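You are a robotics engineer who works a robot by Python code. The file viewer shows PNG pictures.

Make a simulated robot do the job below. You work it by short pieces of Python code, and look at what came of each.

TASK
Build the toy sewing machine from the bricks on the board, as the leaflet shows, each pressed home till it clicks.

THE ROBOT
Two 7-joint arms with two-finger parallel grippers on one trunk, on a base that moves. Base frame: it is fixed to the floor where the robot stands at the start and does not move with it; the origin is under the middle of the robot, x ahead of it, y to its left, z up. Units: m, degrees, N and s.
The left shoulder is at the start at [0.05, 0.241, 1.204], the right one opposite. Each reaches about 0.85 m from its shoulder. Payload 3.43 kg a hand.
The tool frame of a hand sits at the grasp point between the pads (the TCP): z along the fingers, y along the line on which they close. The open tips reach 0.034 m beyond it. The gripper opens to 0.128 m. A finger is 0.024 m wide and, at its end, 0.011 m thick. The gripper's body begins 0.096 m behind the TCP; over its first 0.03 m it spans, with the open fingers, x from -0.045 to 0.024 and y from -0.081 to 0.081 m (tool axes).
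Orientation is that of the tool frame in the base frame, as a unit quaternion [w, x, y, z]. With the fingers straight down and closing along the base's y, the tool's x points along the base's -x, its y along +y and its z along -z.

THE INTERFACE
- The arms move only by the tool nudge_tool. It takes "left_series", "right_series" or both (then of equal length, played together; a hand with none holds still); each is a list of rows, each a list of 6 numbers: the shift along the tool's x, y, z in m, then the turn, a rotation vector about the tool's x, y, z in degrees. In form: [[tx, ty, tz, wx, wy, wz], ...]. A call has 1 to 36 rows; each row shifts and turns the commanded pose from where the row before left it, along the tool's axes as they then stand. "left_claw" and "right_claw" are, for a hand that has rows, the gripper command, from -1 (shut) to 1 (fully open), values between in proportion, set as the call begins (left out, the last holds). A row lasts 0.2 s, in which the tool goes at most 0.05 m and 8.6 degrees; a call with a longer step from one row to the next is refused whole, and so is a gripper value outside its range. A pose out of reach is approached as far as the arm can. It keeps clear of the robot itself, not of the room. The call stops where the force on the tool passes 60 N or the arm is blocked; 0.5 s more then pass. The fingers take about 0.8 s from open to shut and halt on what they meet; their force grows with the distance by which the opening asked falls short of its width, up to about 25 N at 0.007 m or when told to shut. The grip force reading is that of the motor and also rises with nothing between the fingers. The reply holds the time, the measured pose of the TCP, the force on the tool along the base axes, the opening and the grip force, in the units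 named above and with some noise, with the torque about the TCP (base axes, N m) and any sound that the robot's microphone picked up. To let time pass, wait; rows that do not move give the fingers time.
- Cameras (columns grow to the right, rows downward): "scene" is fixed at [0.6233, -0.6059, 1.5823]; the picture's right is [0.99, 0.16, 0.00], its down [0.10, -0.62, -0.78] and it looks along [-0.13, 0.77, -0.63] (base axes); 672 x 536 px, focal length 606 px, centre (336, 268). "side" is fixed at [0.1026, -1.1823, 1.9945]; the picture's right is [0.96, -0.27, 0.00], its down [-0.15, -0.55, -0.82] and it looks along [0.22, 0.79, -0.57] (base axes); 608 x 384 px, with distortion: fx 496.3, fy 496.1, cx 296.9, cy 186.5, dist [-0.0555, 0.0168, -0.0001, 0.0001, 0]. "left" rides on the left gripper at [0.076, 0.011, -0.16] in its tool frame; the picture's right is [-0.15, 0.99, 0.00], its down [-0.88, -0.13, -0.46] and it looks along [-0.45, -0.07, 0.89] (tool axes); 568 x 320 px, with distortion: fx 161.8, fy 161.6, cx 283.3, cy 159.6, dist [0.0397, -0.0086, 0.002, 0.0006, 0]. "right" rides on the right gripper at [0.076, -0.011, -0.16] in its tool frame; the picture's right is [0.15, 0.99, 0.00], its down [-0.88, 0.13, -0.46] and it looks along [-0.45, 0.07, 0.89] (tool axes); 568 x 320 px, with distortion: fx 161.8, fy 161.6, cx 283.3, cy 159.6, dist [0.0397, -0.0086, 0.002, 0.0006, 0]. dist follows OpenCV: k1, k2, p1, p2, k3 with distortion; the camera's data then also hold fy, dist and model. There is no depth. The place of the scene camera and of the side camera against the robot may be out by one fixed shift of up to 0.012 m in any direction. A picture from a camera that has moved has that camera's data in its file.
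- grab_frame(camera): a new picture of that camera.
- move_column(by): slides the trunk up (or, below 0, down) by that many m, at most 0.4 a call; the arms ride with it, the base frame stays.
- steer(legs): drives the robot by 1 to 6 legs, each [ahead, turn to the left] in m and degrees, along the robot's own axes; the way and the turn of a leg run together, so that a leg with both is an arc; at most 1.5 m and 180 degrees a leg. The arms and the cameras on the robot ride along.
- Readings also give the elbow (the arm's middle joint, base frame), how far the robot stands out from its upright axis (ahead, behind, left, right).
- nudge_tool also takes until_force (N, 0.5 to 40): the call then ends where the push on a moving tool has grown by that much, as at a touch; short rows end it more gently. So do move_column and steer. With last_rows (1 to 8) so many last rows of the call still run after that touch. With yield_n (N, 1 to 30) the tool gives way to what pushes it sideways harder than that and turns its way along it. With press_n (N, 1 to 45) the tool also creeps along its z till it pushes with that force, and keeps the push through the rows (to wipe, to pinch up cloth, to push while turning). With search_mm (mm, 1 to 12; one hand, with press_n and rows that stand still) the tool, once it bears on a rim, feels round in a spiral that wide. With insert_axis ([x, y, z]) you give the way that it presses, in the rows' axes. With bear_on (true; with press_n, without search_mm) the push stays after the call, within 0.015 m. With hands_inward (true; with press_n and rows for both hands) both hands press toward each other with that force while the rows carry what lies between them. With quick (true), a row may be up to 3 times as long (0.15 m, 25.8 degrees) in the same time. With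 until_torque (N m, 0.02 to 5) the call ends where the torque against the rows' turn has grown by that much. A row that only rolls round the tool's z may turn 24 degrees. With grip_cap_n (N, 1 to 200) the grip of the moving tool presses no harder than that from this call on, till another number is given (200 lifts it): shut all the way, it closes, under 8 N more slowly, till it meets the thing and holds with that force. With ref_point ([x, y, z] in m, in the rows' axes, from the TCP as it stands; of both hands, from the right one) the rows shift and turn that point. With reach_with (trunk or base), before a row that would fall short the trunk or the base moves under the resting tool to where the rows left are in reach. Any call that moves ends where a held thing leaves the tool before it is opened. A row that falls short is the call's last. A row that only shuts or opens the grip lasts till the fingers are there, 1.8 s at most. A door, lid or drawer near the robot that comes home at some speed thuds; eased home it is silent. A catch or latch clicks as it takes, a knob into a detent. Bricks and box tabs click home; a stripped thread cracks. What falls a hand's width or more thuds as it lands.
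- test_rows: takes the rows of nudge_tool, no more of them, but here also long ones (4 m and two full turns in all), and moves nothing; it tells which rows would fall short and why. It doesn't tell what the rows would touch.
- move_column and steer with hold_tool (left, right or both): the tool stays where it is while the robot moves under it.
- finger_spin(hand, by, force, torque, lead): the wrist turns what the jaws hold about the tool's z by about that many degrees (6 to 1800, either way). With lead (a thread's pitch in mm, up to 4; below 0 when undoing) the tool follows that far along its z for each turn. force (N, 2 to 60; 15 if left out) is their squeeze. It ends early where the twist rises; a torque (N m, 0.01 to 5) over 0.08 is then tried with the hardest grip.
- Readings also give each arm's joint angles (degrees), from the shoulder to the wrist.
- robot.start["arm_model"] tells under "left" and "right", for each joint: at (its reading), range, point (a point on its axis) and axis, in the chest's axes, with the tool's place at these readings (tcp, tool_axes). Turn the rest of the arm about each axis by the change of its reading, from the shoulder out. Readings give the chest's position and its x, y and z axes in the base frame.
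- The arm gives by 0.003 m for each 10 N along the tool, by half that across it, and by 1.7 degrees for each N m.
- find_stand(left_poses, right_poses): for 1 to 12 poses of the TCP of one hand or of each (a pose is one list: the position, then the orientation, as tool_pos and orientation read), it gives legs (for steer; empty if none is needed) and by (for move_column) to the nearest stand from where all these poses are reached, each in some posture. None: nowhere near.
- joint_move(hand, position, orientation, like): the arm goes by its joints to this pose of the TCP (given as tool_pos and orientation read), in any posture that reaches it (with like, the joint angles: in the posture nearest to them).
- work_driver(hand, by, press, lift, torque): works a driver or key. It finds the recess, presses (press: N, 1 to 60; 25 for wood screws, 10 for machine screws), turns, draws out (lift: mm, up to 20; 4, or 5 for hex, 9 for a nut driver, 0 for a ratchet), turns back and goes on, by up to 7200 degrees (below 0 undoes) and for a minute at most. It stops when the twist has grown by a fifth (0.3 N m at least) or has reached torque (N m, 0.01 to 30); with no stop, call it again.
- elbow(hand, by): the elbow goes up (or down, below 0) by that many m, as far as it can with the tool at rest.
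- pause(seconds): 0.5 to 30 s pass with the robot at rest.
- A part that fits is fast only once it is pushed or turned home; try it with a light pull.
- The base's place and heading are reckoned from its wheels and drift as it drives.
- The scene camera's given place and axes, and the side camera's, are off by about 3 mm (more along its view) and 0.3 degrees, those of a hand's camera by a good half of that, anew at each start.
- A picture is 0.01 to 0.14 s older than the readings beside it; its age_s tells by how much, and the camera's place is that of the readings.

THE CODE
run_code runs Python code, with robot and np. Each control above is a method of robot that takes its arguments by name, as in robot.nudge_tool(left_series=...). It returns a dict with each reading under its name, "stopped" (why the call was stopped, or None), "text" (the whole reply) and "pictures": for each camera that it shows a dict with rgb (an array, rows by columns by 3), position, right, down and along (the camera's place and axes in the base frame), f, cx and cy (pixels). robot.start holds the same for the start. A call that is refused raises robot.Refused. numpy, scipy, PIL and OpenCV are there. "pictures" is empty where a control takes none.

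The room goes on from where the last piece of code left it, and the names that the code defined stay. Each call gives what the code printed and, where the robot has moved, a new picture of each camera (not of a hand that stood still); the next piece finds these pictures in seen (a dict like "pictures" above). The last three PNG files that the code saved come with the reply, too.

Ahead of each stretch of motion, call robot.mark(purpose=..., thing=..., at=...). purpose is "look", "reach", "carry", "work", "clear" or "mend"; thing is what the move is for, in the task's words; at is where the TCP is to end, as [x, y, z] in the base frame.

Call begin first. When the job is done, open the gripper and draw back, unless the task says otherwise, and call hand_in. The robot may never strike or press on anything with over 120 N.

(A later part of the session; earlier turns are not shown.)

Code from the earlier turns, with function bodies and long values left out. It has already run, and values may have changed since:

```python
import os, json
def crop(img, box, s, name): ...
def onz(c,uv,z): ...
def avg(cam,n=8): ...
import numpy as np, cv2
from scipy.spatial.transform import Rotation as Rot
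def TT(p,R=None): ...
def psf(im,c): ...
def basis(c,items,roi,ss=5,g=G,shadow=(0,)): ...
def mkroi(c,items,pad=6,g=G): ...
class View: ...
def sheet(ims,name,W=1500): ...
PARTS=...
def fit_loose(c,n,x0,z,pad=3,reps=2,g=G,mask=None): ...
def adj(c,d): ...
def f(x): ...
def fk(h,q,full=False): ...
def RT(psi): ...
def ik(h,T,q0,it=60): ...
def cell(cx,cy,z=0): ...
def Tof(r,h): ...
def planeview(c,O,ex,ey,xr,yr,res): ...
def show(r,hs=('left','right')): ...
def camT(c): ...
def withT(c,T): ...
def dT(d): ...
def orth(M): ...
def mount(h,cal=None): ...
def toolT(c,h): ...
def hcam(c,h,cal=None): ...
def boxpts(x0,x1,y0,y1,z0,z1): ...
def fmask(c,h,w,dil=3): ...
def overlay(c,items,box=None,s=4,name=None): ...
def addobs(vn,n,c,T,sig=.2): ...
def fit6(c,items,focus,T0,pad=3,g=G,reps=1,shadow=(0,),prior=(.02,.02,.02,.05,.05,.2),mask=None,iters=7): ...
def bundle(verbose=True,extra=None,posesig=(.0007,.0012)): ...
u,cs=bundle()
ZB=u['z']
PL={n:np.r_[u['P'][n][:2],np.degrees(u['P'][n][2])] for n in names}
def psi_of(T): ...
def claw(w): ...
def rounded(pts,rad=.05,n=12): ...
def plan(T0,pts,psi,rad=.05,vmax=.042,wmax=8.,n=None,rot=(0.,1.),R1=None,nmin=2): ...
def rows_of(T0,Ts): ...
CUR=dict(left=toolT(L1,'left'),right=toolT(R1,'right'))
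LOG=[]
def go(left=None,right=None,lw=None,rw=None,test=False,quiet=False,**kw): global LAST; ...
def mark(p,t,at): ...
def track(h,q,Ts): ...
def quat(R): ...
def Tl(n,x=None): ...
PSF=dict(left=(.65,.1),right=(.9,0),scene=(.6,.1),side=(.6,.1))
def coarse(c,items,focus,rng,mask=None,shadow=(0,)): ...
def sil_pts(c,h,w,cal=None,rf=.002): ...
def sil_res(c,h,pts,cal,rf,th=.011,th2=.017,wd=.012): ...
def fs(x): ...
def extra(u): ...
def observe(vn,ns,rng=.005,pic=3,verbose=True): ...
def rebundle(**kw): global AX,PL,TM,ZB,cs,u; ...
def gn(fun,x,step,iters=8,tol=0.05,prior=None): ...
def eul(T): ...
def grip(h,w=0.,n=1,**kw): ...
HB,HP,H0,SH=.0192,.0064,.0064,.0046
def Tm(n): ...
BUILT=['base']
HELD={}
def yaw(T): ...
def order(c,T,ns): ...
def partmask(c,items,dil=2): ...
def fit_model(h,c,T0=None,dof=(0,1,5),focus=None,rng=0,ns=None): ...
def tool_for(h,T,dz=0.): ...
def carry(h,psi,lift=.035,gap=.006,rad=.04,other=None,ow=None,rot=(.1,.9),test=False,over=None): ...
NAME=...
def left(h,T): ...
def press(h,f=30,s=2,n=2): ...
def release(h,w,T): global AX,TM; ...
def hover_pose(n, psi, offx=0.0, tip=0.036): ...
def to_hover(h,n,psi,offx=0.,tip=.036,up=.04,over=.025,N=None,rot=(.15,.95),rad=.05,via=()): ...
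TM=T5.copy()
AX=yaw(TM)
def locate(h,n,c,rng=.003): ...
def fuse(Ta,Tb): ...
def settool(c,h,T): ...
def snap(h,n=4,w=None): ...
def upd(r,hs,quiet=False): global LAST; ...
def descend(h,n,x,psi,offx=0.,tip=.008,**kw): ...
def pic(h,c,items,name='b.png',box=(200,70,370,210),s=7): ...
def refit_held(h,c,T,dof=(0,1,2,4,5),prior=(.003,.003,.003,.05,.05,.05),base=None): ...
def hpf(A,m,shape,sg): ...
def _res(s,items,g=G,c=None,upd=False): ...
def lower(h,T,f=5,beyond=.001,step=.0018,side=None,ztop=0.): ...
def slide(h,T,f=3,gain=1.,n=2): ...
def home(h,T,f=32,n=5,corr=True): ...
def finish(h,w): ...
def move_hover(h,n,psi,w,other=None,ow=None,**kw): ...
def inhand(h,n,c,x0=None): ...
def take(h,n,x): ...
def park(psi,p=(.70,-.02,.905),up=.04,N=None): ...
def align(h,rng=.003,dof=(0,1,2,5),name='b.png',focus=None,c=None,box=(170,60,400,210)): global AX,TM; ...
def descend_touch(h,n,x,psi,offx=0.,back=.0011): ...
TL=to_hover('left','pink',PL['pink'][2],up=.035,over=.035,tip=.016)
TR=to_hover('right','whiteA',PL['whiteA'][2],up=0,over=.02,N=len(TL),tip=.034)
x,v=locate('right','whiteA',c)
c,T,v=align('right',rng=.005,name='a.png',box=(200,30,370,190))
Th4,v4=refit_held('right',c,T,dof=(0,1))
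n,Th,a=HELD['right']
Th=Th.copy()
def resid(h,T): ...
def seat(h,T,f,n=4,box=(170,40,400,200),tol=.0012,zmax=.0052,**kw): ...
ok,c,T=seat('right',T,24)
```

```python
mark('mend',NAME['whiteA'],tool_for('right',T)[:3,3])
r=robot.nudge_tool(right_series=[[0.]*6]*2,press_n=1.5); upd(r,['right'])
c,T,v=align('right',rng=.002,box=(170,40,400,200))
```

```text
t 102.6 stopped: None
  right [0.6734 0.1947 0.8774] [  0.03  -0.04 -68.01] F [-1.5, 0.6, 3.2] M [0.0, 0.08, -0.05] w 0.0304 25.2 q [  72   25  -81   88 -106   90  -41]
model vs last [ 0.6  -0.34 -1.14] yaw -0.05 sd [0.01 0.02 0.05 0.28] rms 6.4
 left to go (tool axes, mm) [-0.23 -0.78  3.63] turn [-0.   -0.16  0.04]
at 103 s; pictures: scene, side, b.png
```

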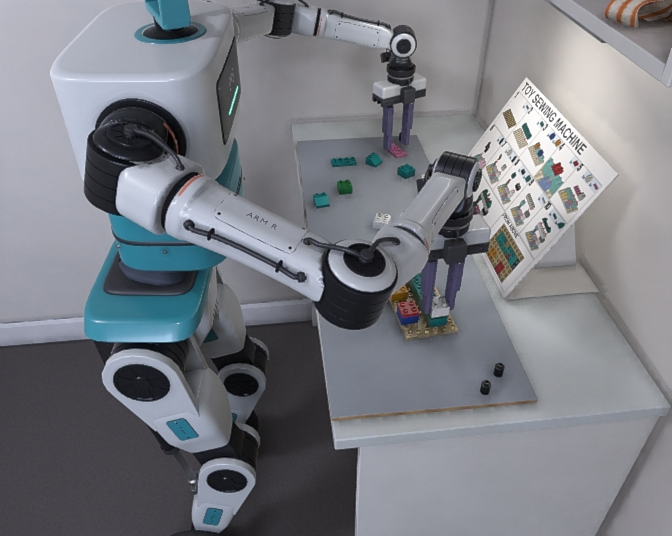

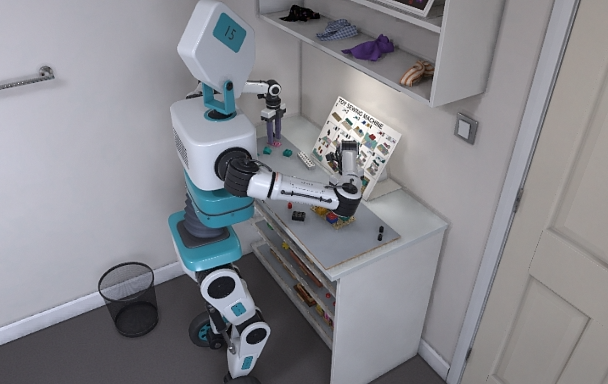

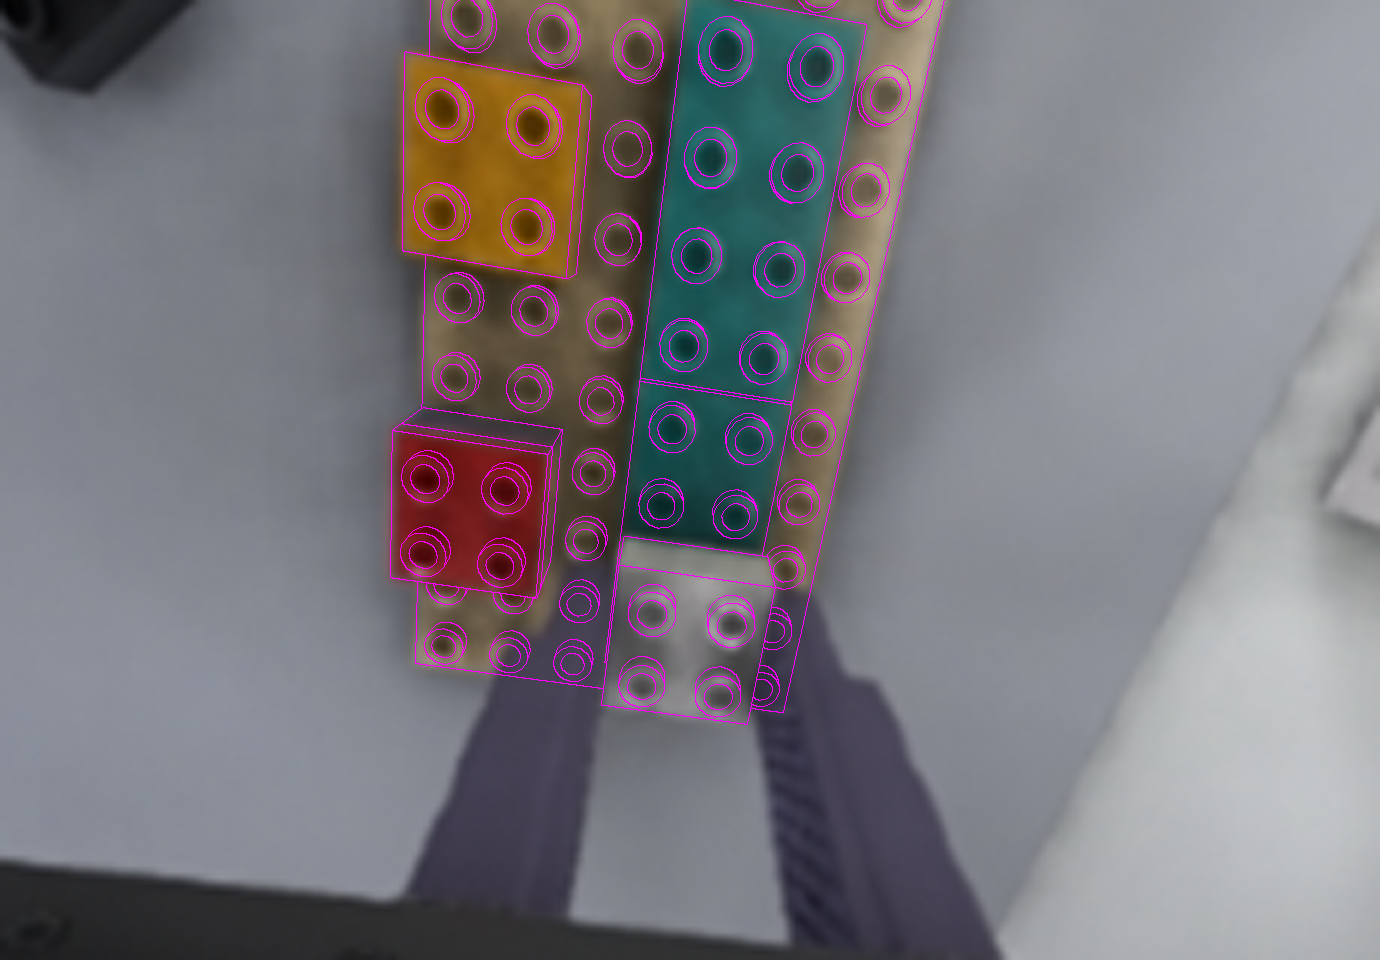

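```python
r=slide('right',T,f=2.5,gain=1.7,n=3)
c,T,v=align('right',rng=.002,box=(170,40,400,200)); d=resid('right',T)
if d[2]<.003 or np.hypot(*d[:2])<.0004:
    ok=home('right',T,f=24,n=4,corr=False); c,T,v=align('right',rng=.002,box=(170,40,400,200))
```

```text
t 103.4 stopped: None
  right [0.672  0.1924 0.8779] [  0.2   -0.03 -68.09] F [1.0, -0.1, 3.3] M [0.06, -0.01, -0.03] w 0.0304 24.9 q [  72   26  -81   88 -107   90  -40]
model vs last [ 1.24 -1.5   0.23] yaw 0.31 sd [0.01 0.02 0.05 0.27] rms 6.6
 left to go (tool axes, mm) [0.26 0.06 2.8 ] turn [ 0.17 -0.17 -0.35]
t 104.5 stopped: None
  right [0.6733 0.1934 0.8753] [  0.45  -0.14 -68.16] F [-0.4, -2.5, 23.5] M [-0.09, 0.13, -0.04] w 0.0304 24.9 q [  71   25  -82   88 -107   89  -41]
 >> ['heard: click']
model vs last [-0.44  1.76  0.83] yaw -0.02 sd [0.01 0.02 0.05 0.28] rms 6.6
 left to go (tool axes, mm) [ 0.17  0.29 -0.42] turn [ 0.42 -0.06 -0.4 ]
at 105 s; pictures: scene, right, side, b.png
```

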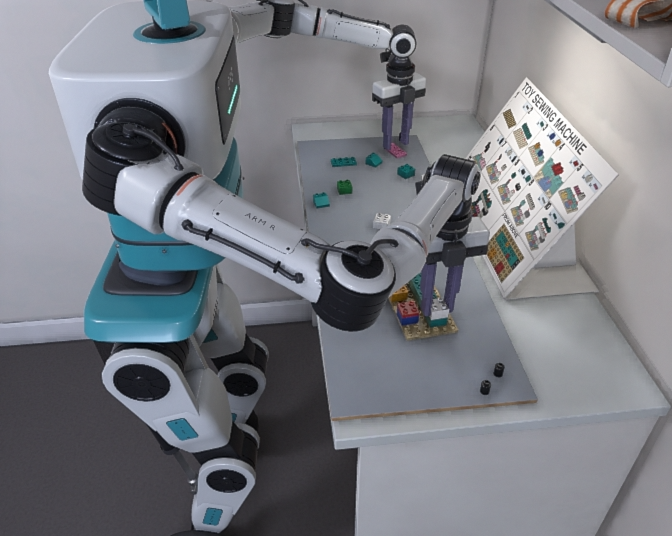

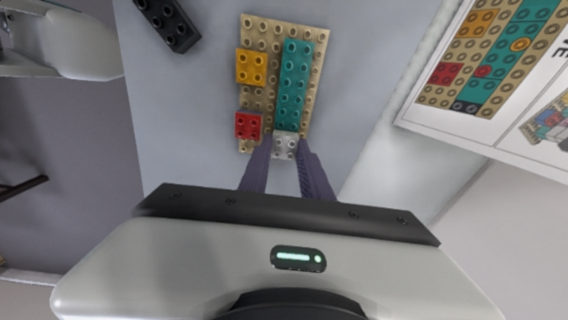

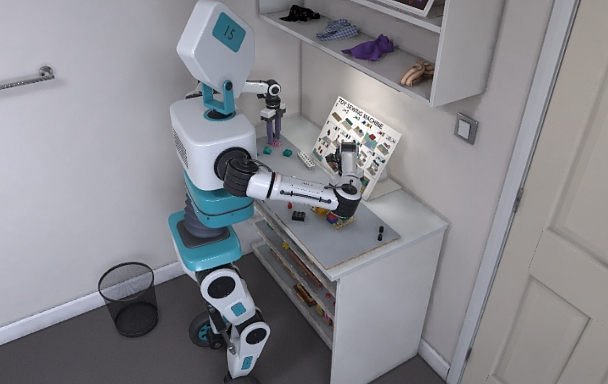

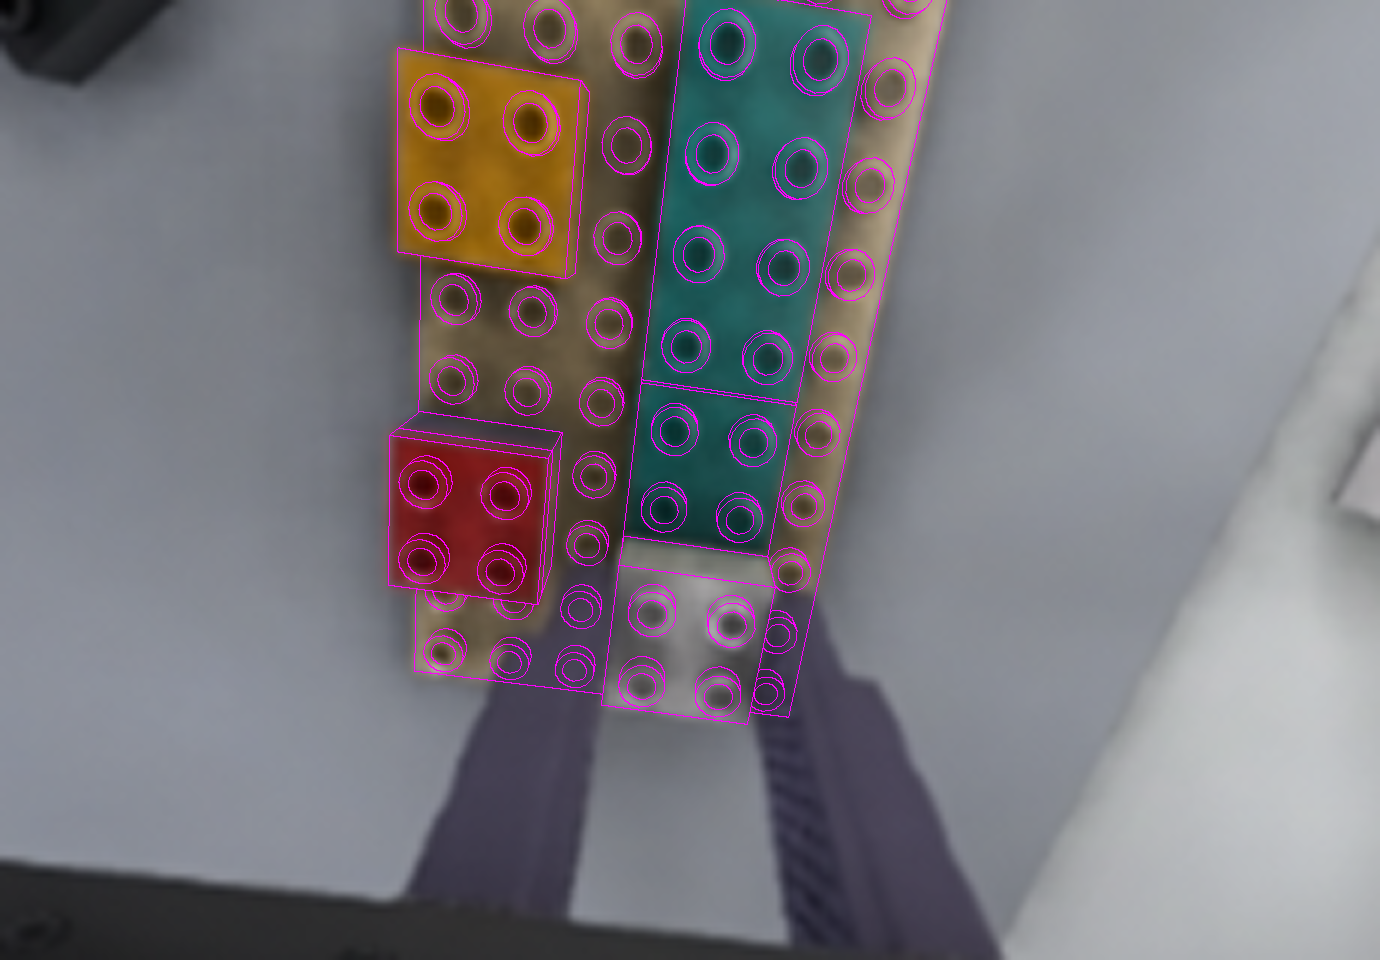

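```python
finish('right',.040)
move_hover('right','k2',AX,.030,offx=-.004,up=.03,over=.025,tip=.034,rad=.035)
c=snap('left'); x,v=locate('left','pink',c); sheet([v.pic(5)],'a.png')
if v.rms<12:
    descend_touch('left','pink',x,x[2]); c,v2=take('left','pink',x); sheet([v.pic(5),v2.pic(5)],'a.png')
    pic('left',c,[(PARTS['pink'],c['tool']@HELD['left'][1])],'b.png',(240,95,330,185),10)
```

```text
t 105.3 stopped: None
  right [0.6728 0.1935 0.8753] [  0.43  -0.16 -68.14] F [0.7, -0.8, 2.6] M [0.04, -0.1, 0.01] w 0.0304 25.3 q [  72   26  -82   89 -107   90  -40]
t 105.8 stopped: None
  right [0.6717 0.1937 0.8726] [ -0.26  -0.44 -68.13] F [0.6, -0.2, 0.2] M [0.0, 0.03, 0.06] w 0.0396 0.0 q [  72   25  -82   88 -107   90  -40]
8 rows: every row is in reach
t 107.8 stopped: None
  right [0.7588 0.0511 0.8819] [  0.49   0.41 -67.51] F [-0.4, 0.8, 6.8] M [0.08, -0.13, 0.03] w 0.0316 5.3 q [  73   40  -78   78 -103   87  -66]
  aim [0.7558 0.0518 0.8768]
located pink [  0.5445   0.8219 -51.4818] vs [ 0.1 -0.6 -1. ] rms 11.8
t 110.4 stopped: None
  left [0.5444 0.8218 0.8446] [  0.09  -0.03 -51.6 ] F [0.1, -0.6, 0.0] M [0.02, 0.02, 0.03] w 0.0438 0.1 q [ 67  68 -80  68  86 -76 -61]
 >> ['a touch in row 8; it went on from row 10']
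  tip above board by pose 1.74
t 111.6 stopped: None
  left [0.5444 0.8218 0.8449] [  0.1   -0.03 -51.6 ] F [-0.4, 0.0, -0.2] M [-0.03, 0.04, 0.02] w 0.031 24.9 q [ 67  68 -80  69  86 -76 -61]
in hand pink [ 0.37 -0.12 38.04] yaw seen -0.24 rms 15.5
at 112 s; pictures: scene, right, left, side, a.png, b.png
```

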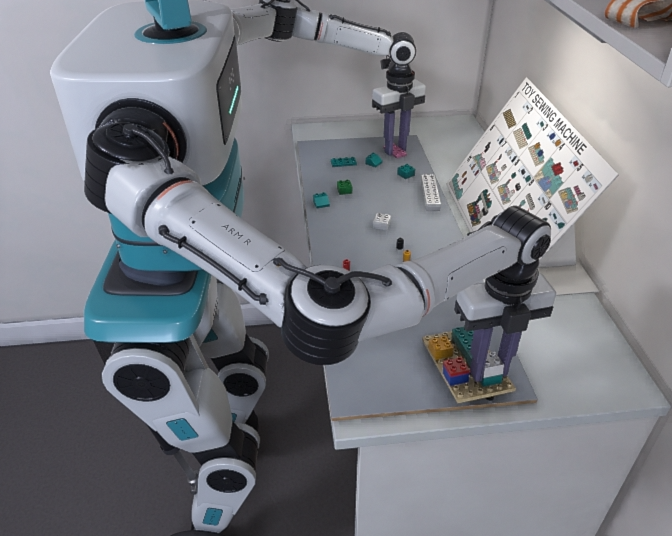

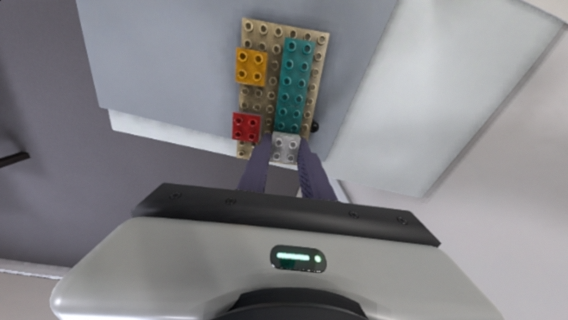

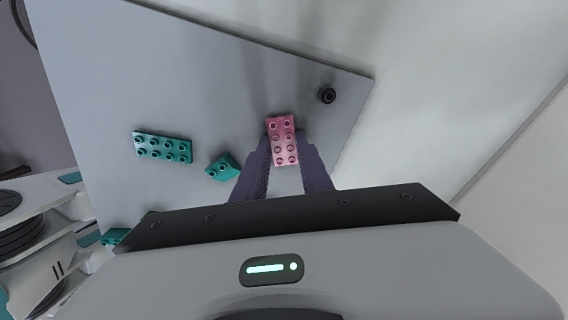

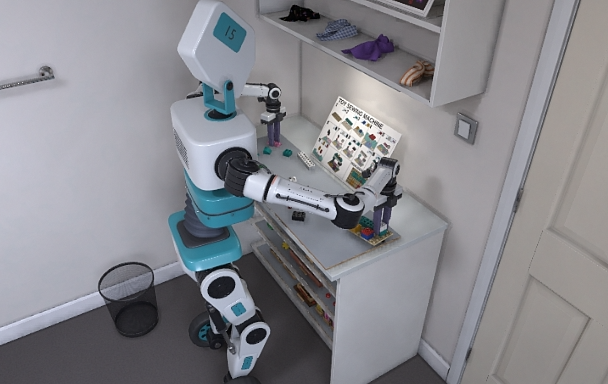

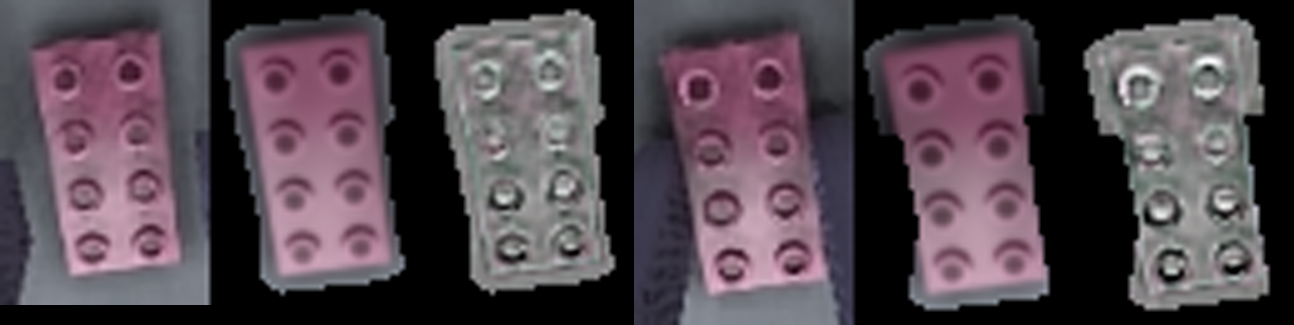

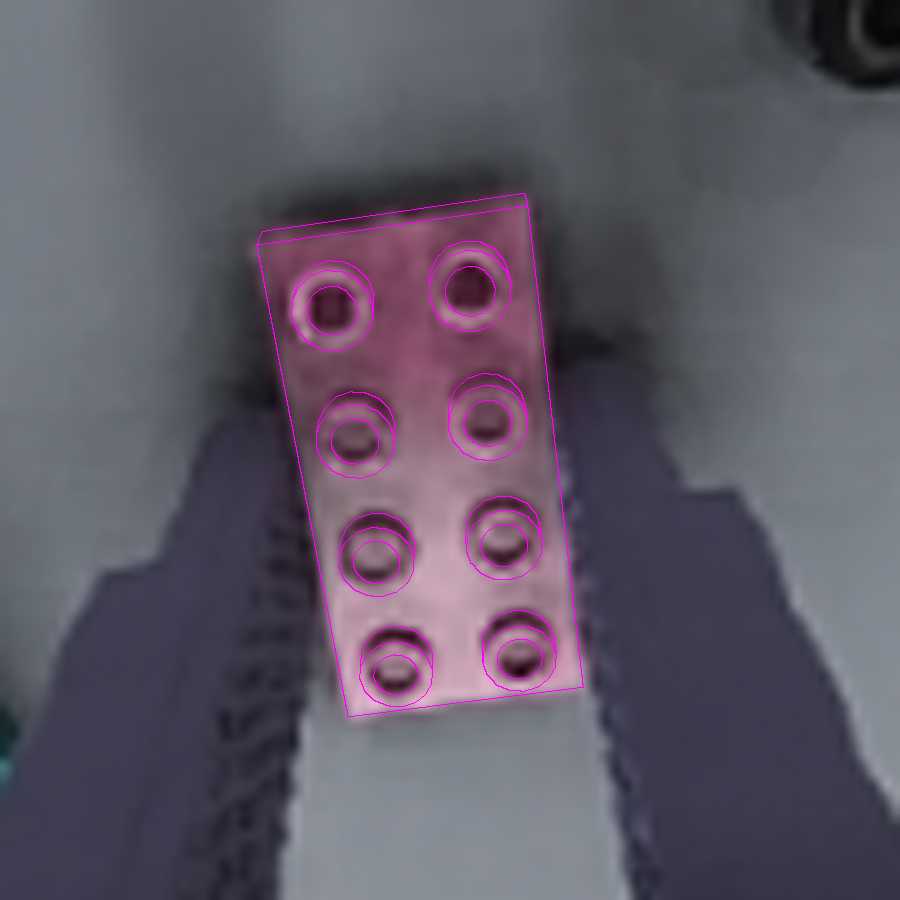

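```python
S=avg('scene',4); D=avg('side',4); cr=snap('right',w=.032)
sheet([np.array(crop(S['rgb'],(410,310,550,420),8,'t.png')),np.array(crop(D['rgb'],(345,205,410,255),12,'t.png'))],'a.png',W=1200)
os.remove('t.png')
# pose of the model in the right hand
Tguess=cr['tool']@np.linalg.inv(LOG[-5]['cur']['right'])@TM if False else None
for l in LOG[-7:]: print(l['time_s'],l['cur']['right'][:3,3].round(4),l['right_gripper_width'],l['right_contact_force'],l['right_ft_torque'])
Told=TM.copy(); print(Told[:3,3],AX)
Tin=np.linalg.inv([l for l in LOG if abs(l['time_s']-105.8)<.05][0]['cur']['right'])@TM
best=None
for dz in(0,-.003,-.006,-.009):
    T0=TT([0,0,dz])@cr['tool']@Tin
    T,v=fit_model('right',cr,T0,dof=(0,1,2,3,4,5),rng=.004)
    if best is None or v.rms<best[0]: best=(v.rms,T)
T=best[1]; print(T[:3,3],Rot.from_matrix(T[:3,:3]).as_euler('xyz',degrees=True)); Tin1=np.linalg.inv(cr['tool'])@T; print((Tin1@Tm('whiteA')).round(4))
pic('right',cr,[(PARTS[k],T@Tm(k)) for k in order(hcam(cr,'right'),T,BUILT)],'b.png',(200,5,370,190),6)
```

```text
103.4 [0.672  0.1924 0.8779] 0.0304 [1.0, -0.1, 3.3] [0.06, -0.01, -0.03]
104.5 [0.6733 0.1934 0.8753] 0.0304 [-0.4, -2.5, 23.5] [-0.09, 0.13, -0.04]
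105.3 [0.6728 0.1935 0.8753] 0.0304 [0.7, -0.8, 2.6] [0.04, -0.1, 0.01]
105.8 [0.6717 0.1937 0.8726] 0.0396 [0.6, -0.2, 0.2] [0.0, 0.03, 0.06]
107.8 [0.7588 0.0511 0.8819] 0.0316 [-0.4, 0.8, 6.8] [0.08, -0.13, 0.03]
110.4 [0.7588 0.0511 0.8819] 0.0315 [0.1, -0.5, -0.4] [-0.04, 0.0, -0.01]
111.6 [0.7588 0.0511 0.8819] 0.0315 [-0.1, 0.0, 0.2] [-0.01, -0.04, -0.01]
[0.64102286 0.23111877 0.80681322] -67.85922310050312
model vs last [166.72  25.36  14.97] yaw 0.62 sd [0.02 0.02 0.05 0.84 0.64 0.27] rms 7.7
model vs last [166.71  25.35  14.95] yaw 0.62 sd [0.02 0.02 0.05 0.83 0.64 0.26] rms 7.7
model vs last [166.71  25.35  14.97] yaw 0.62 sd [0.02 0.02 0.05 0.84 0.64 0.27] rms 7.8
model vs last [166.73  25.37  15.08] yaw 0.63 sd [0.01 0.02 0.05 0.81 0.63 0.26] rms 7.4
[0.72735714 0.08624079 0.82189799] [  1.69496241  -6.90126845 -67.22509969]
[[-0.9922  0.0073  0.1243  0.0005]
 [ 0.0048  0.9998 -0.0199  0.0001]
 [-0.1244 -0.0192 -0.992   0.0283]
 [ 0.      0.      0.      1.    ]]
at 112 s; pictures: a.png, b.png
```

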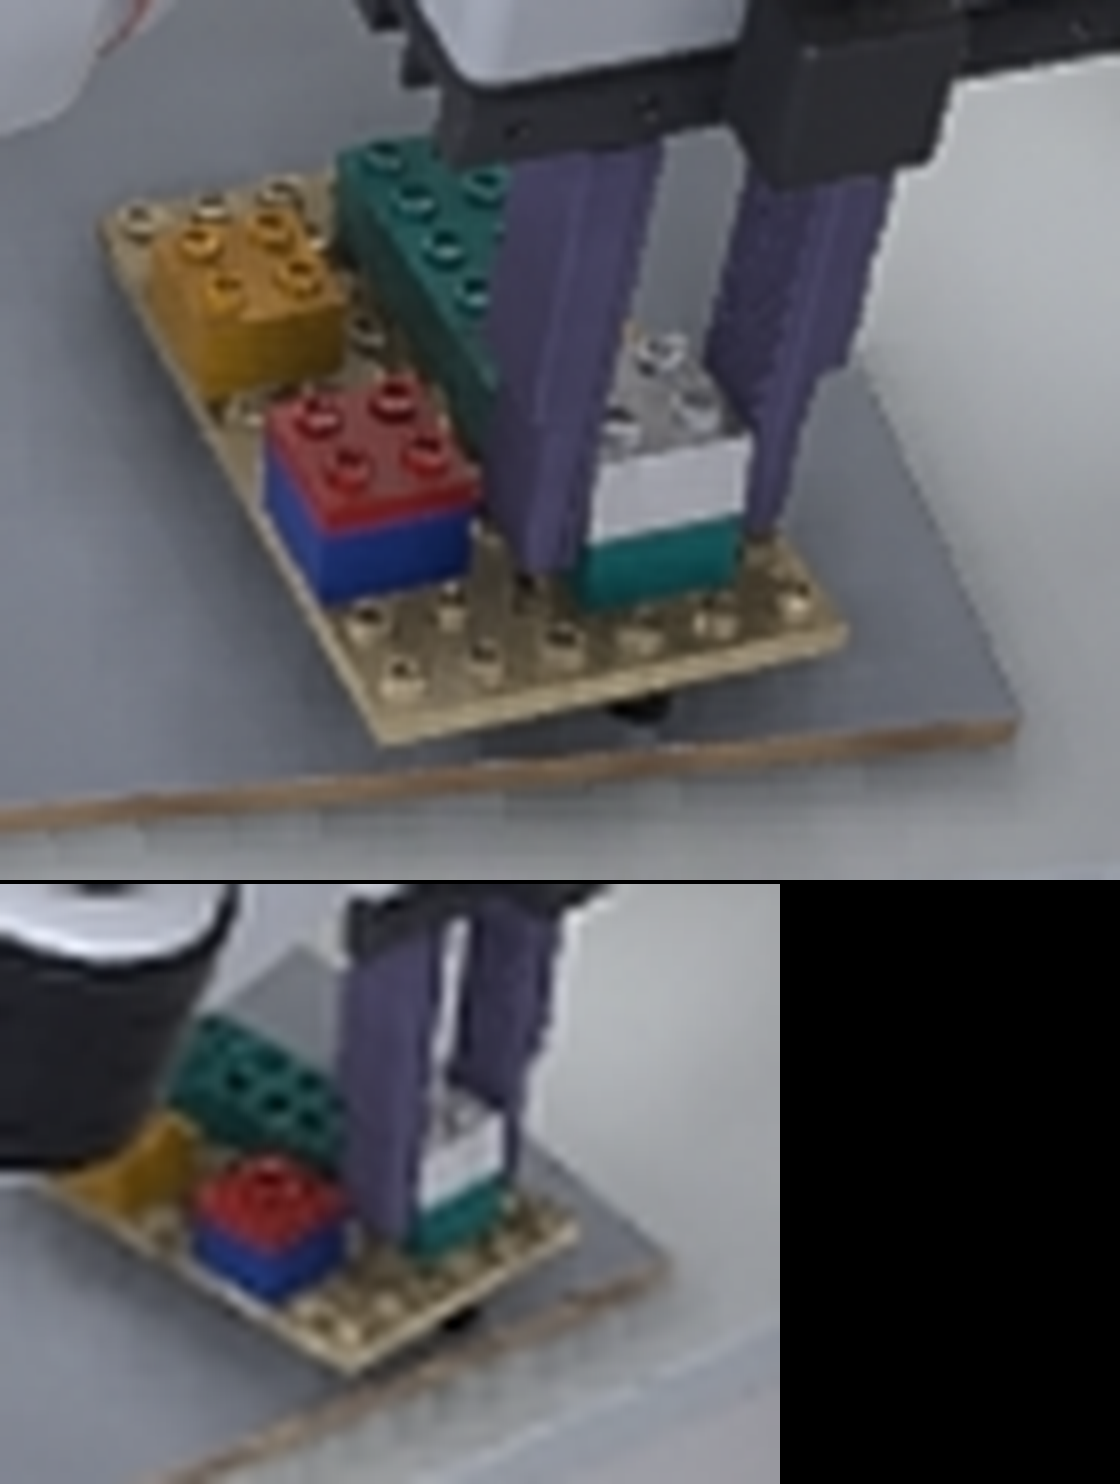

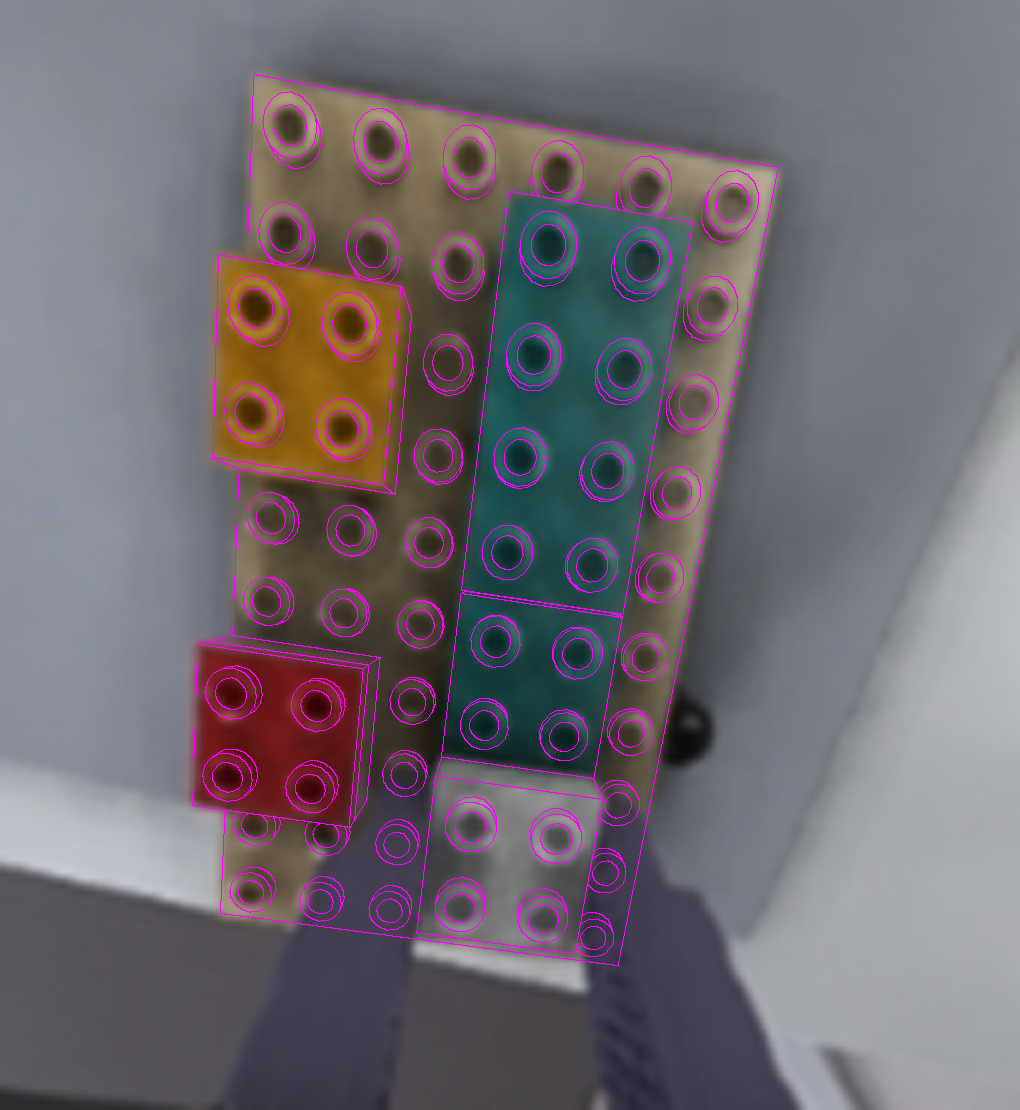

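```python
mark('mend','base plate with the bricks',CUR['right'][:3,3]+[0,0,.025])
grip('right')
cr=snap('right',w=.032); T,v=fit_model('right',cr,T,dof=(0,1,2,3,4,5),rng=.002); print(T[:3,3],Rot.from_matrix(T[:3,:3]).as_euler('xyz',degrees=True)); Tin1=np.linalg.inv(cr['tool'])@T
from scipy.spatial.transform import Slerp
def lerpT(A,B,fs):
    sl=Slerp([0,1],Rot.from_matrix([A[:3,:3],B[:3,:3]])); return [TT(A[:3,3]*(1-f)+B[:3,3]*f,sl(f).as_matrix()) for f in fs]
Tup=TT([0,0,.012])@T; Tlev=TT([T[0,3],T[1,3],ZB+.046],yaw(T))
Ms=lerpT(T,Tup,[.3,.65,1])+lerpT(Tup,Tlev,[.35,.7,1]); Ts=[M@np.linalg.inv(Tin1) for M in Ms]
assert 'every row' in go(None,Ts,test=True)
go(None,Ts)
S=avg('scene',4); D=avg('side',4)
sheet([np.array(crop(S['rgb'],(410,300,550,420),8,None or '/tmp/t.png')),np.array(crop(D['rgb'],(345,200,410,255),10,'/tmp/t.png'))],'a.png',W=1200)
```

```text
t 112.5 stopped: None
  right [0.7585 0.0504 0.8818] [  0.6    0.14 -67.42] F [-0.5, 0.0, 0.7] M [-0.01, -0.05, 0.0] w 0.0311 24.2 q [  73   40  -79   78 -103   87  -66]
model vs last [166.8   25.38  14.89] yaw 0.63 sd [0.02 0.02 0.05 0.83 0.64 0.27] rms 7.5
[0.72739644 0.08618138 0.82170075] [  1.74029245  -6.9655324  -67.23238976]
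6 rows: every row is in reach
t 114.3 stopped: None
  right [0.7623 0.0455 0.9072] [ -1.26   7.28 -67.49] F [-0.3, 0.4, -0.5] M [-0.03, -0.07, -0.01] w 0.0311 23.9 q [ 74  40 -75  73 -96  89 -72]
at 114 s; pictures: scene, right, side, t.png, a.png
```

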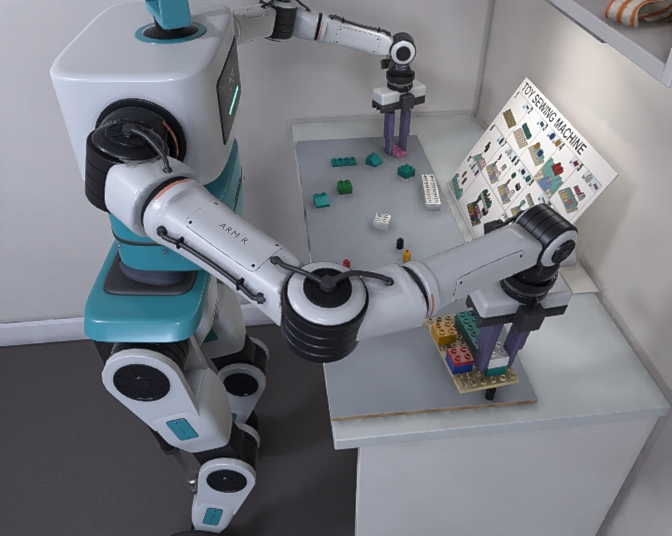

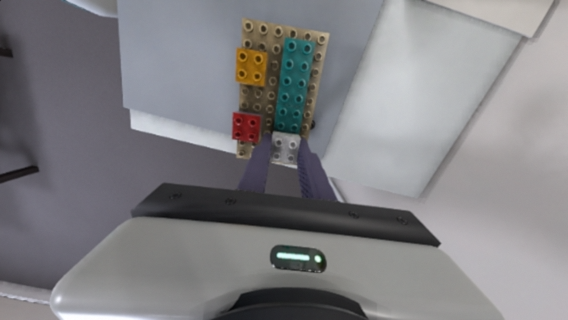

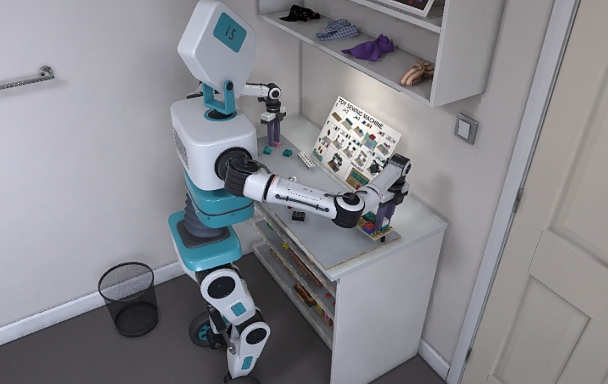

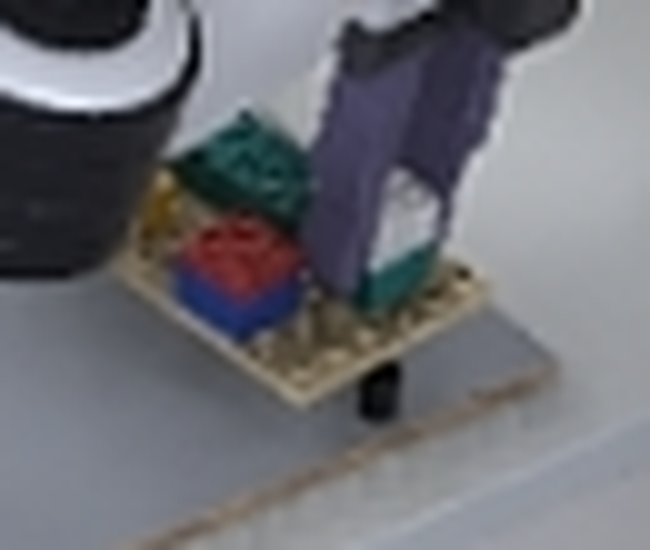

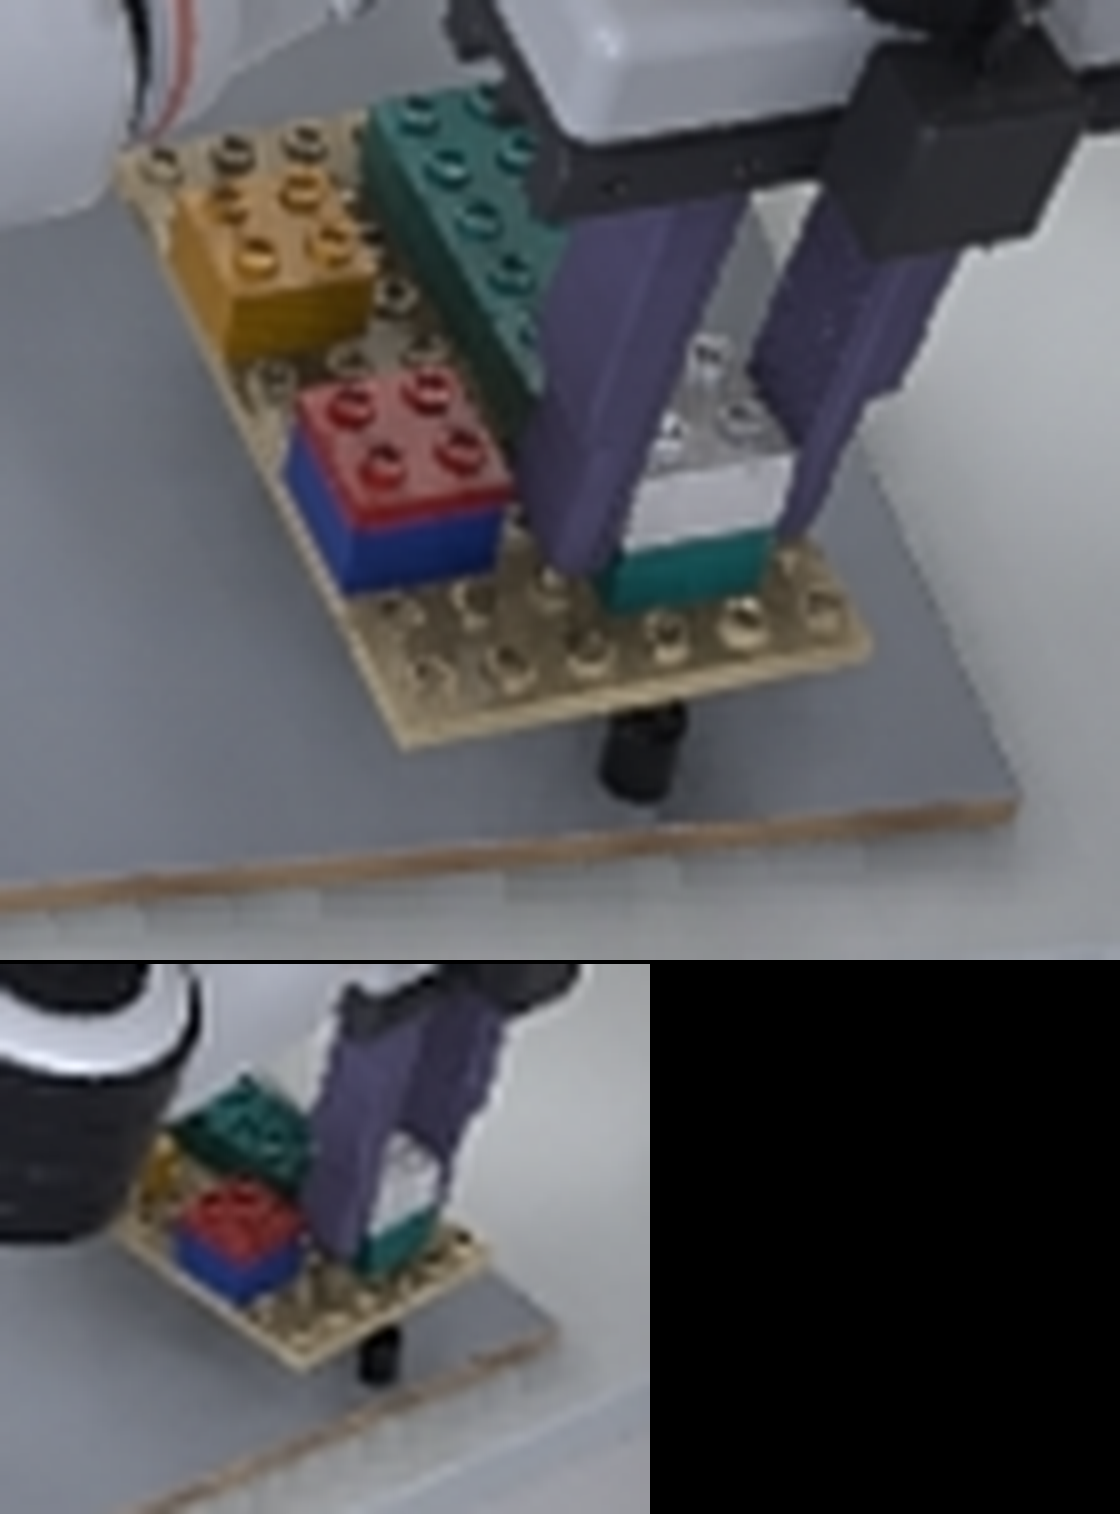

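```python
cr=snap('right',w=.032); T,v=fit_model('right',cr,cr['tool']@Tin1,dof=(0,1,2,3,4,5),rng=.002); print(T[:3,3],Rot.from_matrix(T[:3,:3]).as_euler('xyz',degrees=True)); Tin1=np.linalg.inv(cr['tool'])@T
Tdst=TT([.640,.232,ZB],-69.); Tg=Tdst@np.linalg.inv(Tin1)
mark('mend','base plate with the bricks',Tg[:3,3])
Ts=plan(CUR['right'],[Tg[:3,3]+[0,0,.04],Tg[:3,3]+[0,0,.007]],psi_of(Tg),rad=.03,R1=Tg[:3,:3],vmax=.028)
assert 'every row' in go(None,Ts,test=True)
go(None,Ts)
Ts=[TT([0,0,z])@Tg for z in(.004,.002,.0005,-.001,-.0025,-.004)]
go(None,Ts,until_force=4)
cr=snap('right',w=.032); T,v=fit_model('right',cr,cr['tool']@Tin1,dof=(0,1,2,3,4,5),rng=.002); print(T[:3,3],Rot.from_matrix(T[:3,:3]).as_euler('xyz',degrees=True))
```

```text
model vs last [165.73  25.01  46.82] yaw 0.79 sd [0.02 0.02 0.05 0.81 0.66 0.26] rms 7.5
[0.72664682 0.08703654 0.85363075] [ -0.19753457  -0.03000503 -67.06687297]
10 rows: every row is in reach
t 116.8 stopped: None
  right [0.6732 0.1899 0.8669] [ -1.16   7.42 -69.44] F [-0.7, 0.4, -0.7] M [-0.02, -0.03, -0.01] w 0.0311 24.5 q [  69   29  -79   87 -102   85  -45]
t 118.5 stopped: stopped in row 6 (right hand): the force on the tool changed by as much as was asked; the 
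  right [0.6751 0.1902 0.8599] [ -1.14   7.63 -69.48] F [0.1, -0.2, 0.7] M [0.09, 0.03, 0.04] w 0.0311 24.4 q [  68   29  -79   86 -102   84  -45]
model vs last [-1.89  0.77  0.47] yaw -1.24 sd [0.02 0.02 0.05 0.8  0.64 0.26] rms 7.0
[0.64102692 0.23315842 0.80728621] [ -0.12715217   0.1936979  -69.09710621]
at 119 s; pictures: scene, right, side
```

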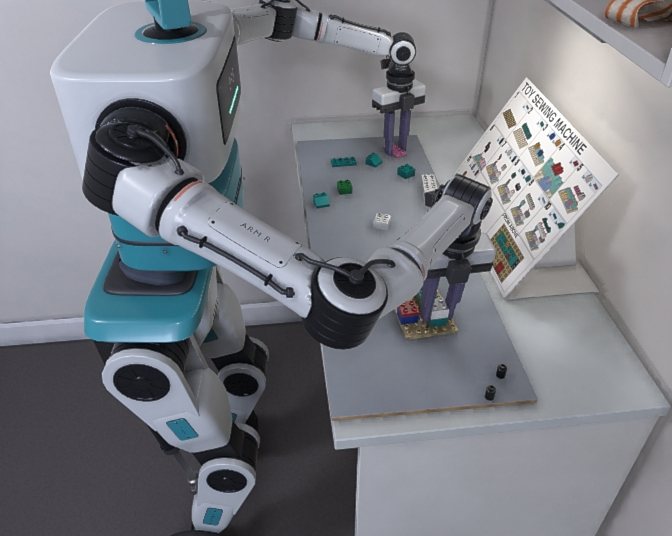

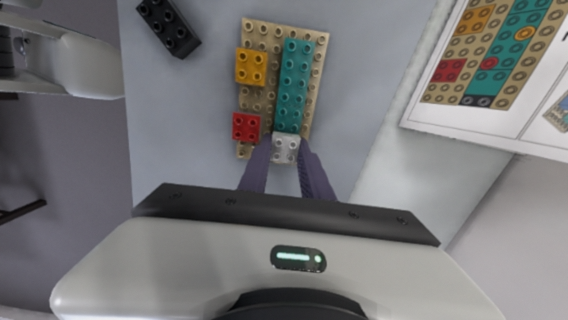

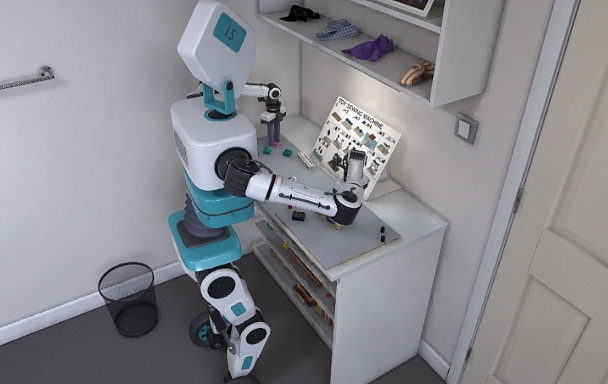

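```python
TM=TT([T[0,3],T[1,3],ZB],yaw(T)); AX=yaw(TM)
def scam(n=6):
    S=avg('scene',n); c=dict(cs['S0']); c['rgb']=S['rgb']; c['f32']=S['f32']; c['psf']=PSF['scene']; return c
Sc=scam(); ims=[]
for n,px in(('k1',(501.5,371)),('k2',(490.5,392.5))):
    X=onz(Sc,px,ZB+.011)[0]; x,v,sd=fit_loose(Sc,n,[X[0],X[1],0],ZB); print(n,x,(x-PL[n])*1000,v.rms); PL[n]=x; ims.append(v.pic(6))
mark('clear','base plate with the bricks',CUR['right'][:3,3]+[0,0,.045])
r=robot.nudge_tool(right_series=[[0.]*6],right_claw=claw(.038)); upd(r,['right'])
p0=CUR['right'][:3,3]; p=hover_pose('k2',AX,-.004,.036)
Ts=plan(CUR['right'],[p0+[0,0,.06],p+[0,0,.025],p],AX,rad=[.022,.03],vmax=.03)
print(np.array([t[:3,3] for t in Ts]).round(3))
assert 'every row' in go(None,Ts,test=True)
mark('reach',NAME['k2'],p); go(None,Ts)
c=snap('right'); x,v=locate('right','k2',c); ims.append(v.pic(6)); sheet(ims,'a.png')
T,v=fit_model('right',c,dof=(0,1,2,5),rng=.003)
```

```text
k1 [0.78420776 0.08678471 0.        ] [ 4.02204518 -2.48215208 -0.        ] 6.120946691388083
k2 [0.76493118 0.03827729 0.        ] [ 7.5752005  -9.82899374 -0.        ] 5.326589692886851
t 119.3 stopped: None
  right [0.6744 0.1884 0.8595] [ -1.18   7.13 -69.37] F [-0.4, 0.6, 0.1] M [-0.03, -0.01, 0.03] w 0.0384 0.0 q [  68   29  -80   87 -103   84  -45]
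[[0.674 0.188 0.864]
 [0.674 0.188 0.877]
 [0.674 0.188 0.9  ]
 [0.683 0.175 0.918]
 [0.697 0.152 0.916]
 [0.71  0.129 0.913]
 [0.724 0.106 0.911]
 [0.738 0.084 0.908]
 [0.752 0.061 0.905]
 [0.762 0.044 0.896]
 [0.764 0.042 0.883]
 [0.764 0.042 0.879]]
12 rows: every row is in reach
t 122.3 stopped: None
  right [0.7628 0.0419 0.8797] [  0.1    0.18 -69.24] F [0.6, 0.0, 0.3] M [-0.02, -0.02, 0.02] w 0.0384 0.0 q [  73   40  -79   76 -103   87  -66]
located k2 [0.7645 0.0379 0.    ] vs [-0.4 -0.3  0. ] rms 5.1
model vs last [ 1.25 -5.24  2.66] yaw 0.77 sd [0.19 0.18 0.46 2.4 ] rms 5.2
at 122 s; pictures: scene, right, side, a.png
```

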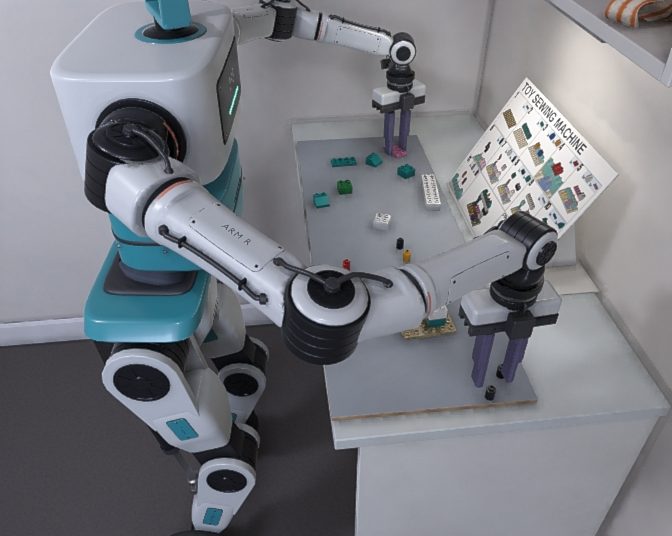

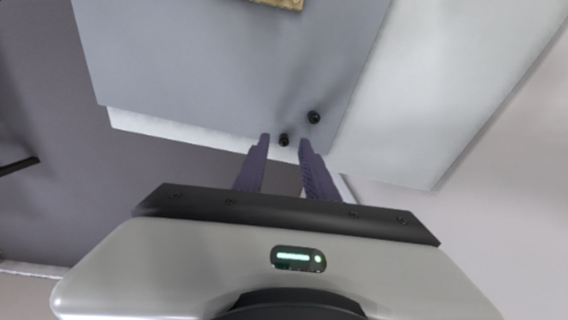

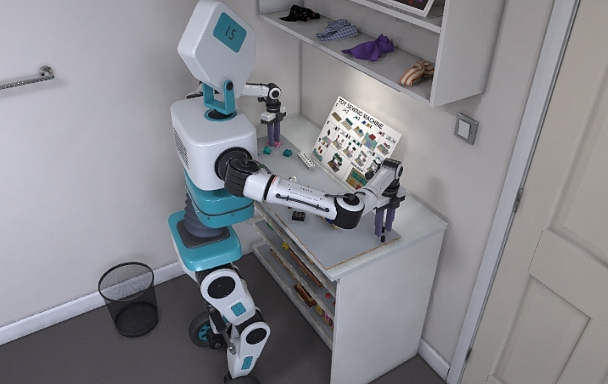

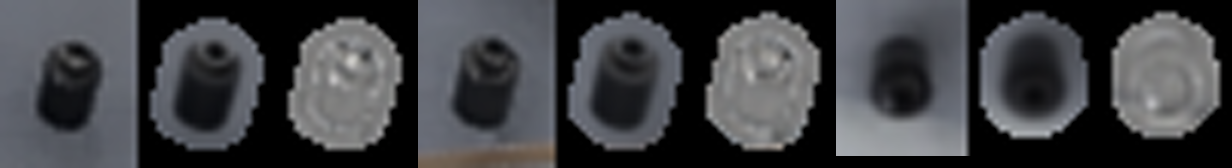

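```python
def carry(h,psi,lift=.035,gap=.005,rad=.04,other=None,ow=None,rot=(.1,.9),over=.02,side=(0,0,0),via=()):
    n,Th=HELD[h][:2]; HELD[h]=(n,Th,0); d=psi-psi_of(tool_for(h,TM))
    if PARTS[n][0]=='round': a=d
    else: k=90 if PARTS[n][0]!='slope' and PARTS[n][1]==PARTS[n][2] else (360 if PARTS[n][0]=='slope' else 180); a=round(d/k)*k
    HELD[h]=(n,Th,a); Tg=TT(TM[:3,:3]@np.array(side,float))@tool_for(h,TM,SH+gap); p0=CUR[h][:3,3]; p1=Tg[:3,3]
    ps=psi_of(Tg); ps+=round((psi-ps)/360)*360; assert abs(ps-psi)<20
    Ts=plan(CUR[h],[[p0[0],p0[1],p0[2]+lift],*via,[p1[0],p1[1],p1[2]+over],p1],ps,rad=rad,R1=Tg[:3,:3],rot=rot,vmax=.036)
    o='right' if h=='left' else 'left'; kw={h:Ts}
    if other is not None: kw[o]=other
    assert 'every row' in go(test=True,**kw)
    if other is not None: kw[o[0]+'w']=ow
    mark('carry',NAME[n],p1); r=go(**kw); print('  aim',p1.round(4),round(ps,2)); return r
carry('left',AX,lift=.055,over=.022,side=(-.004,0,0))
c,T,v=align('left',rng=.005,name='a.png',box=(200,60,370,210))
Th4,v4=refit_held('left',c,T,dof=(0,1,5)); sheet([v4.pic(6)],'b.png')
```

```text
21 rows: every row is in reach
t 126.9 stopped: None
  left [0.654  0.2421 0.8777] [  0.03  -0.18 -68.82] F [-0.2, -0.2, -0.2] M [0.0, -0.01, -0.01] w 0.031 24.8 q [ 74   0 -85  69  73 -89 -10]
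  aim [0.6547 0.2423 0.8801] -68.9
model vs last [ 0.54 -3.17  0.69] yaw -0.78 sd [0.02 0.02 0.06 0.38] rms 9.6
 left to go (tool axes, mm) [-4.81 -2.51  6.61] turn [-0.07  0.15  0.86]
held [ 0.76 -0.18 38.04] rot [-0.1   0.03 -0.26] sd [0.04 0.04 1.46] 9.5
at 127 s; pictures: scene, left, side, a.png, b.png
```

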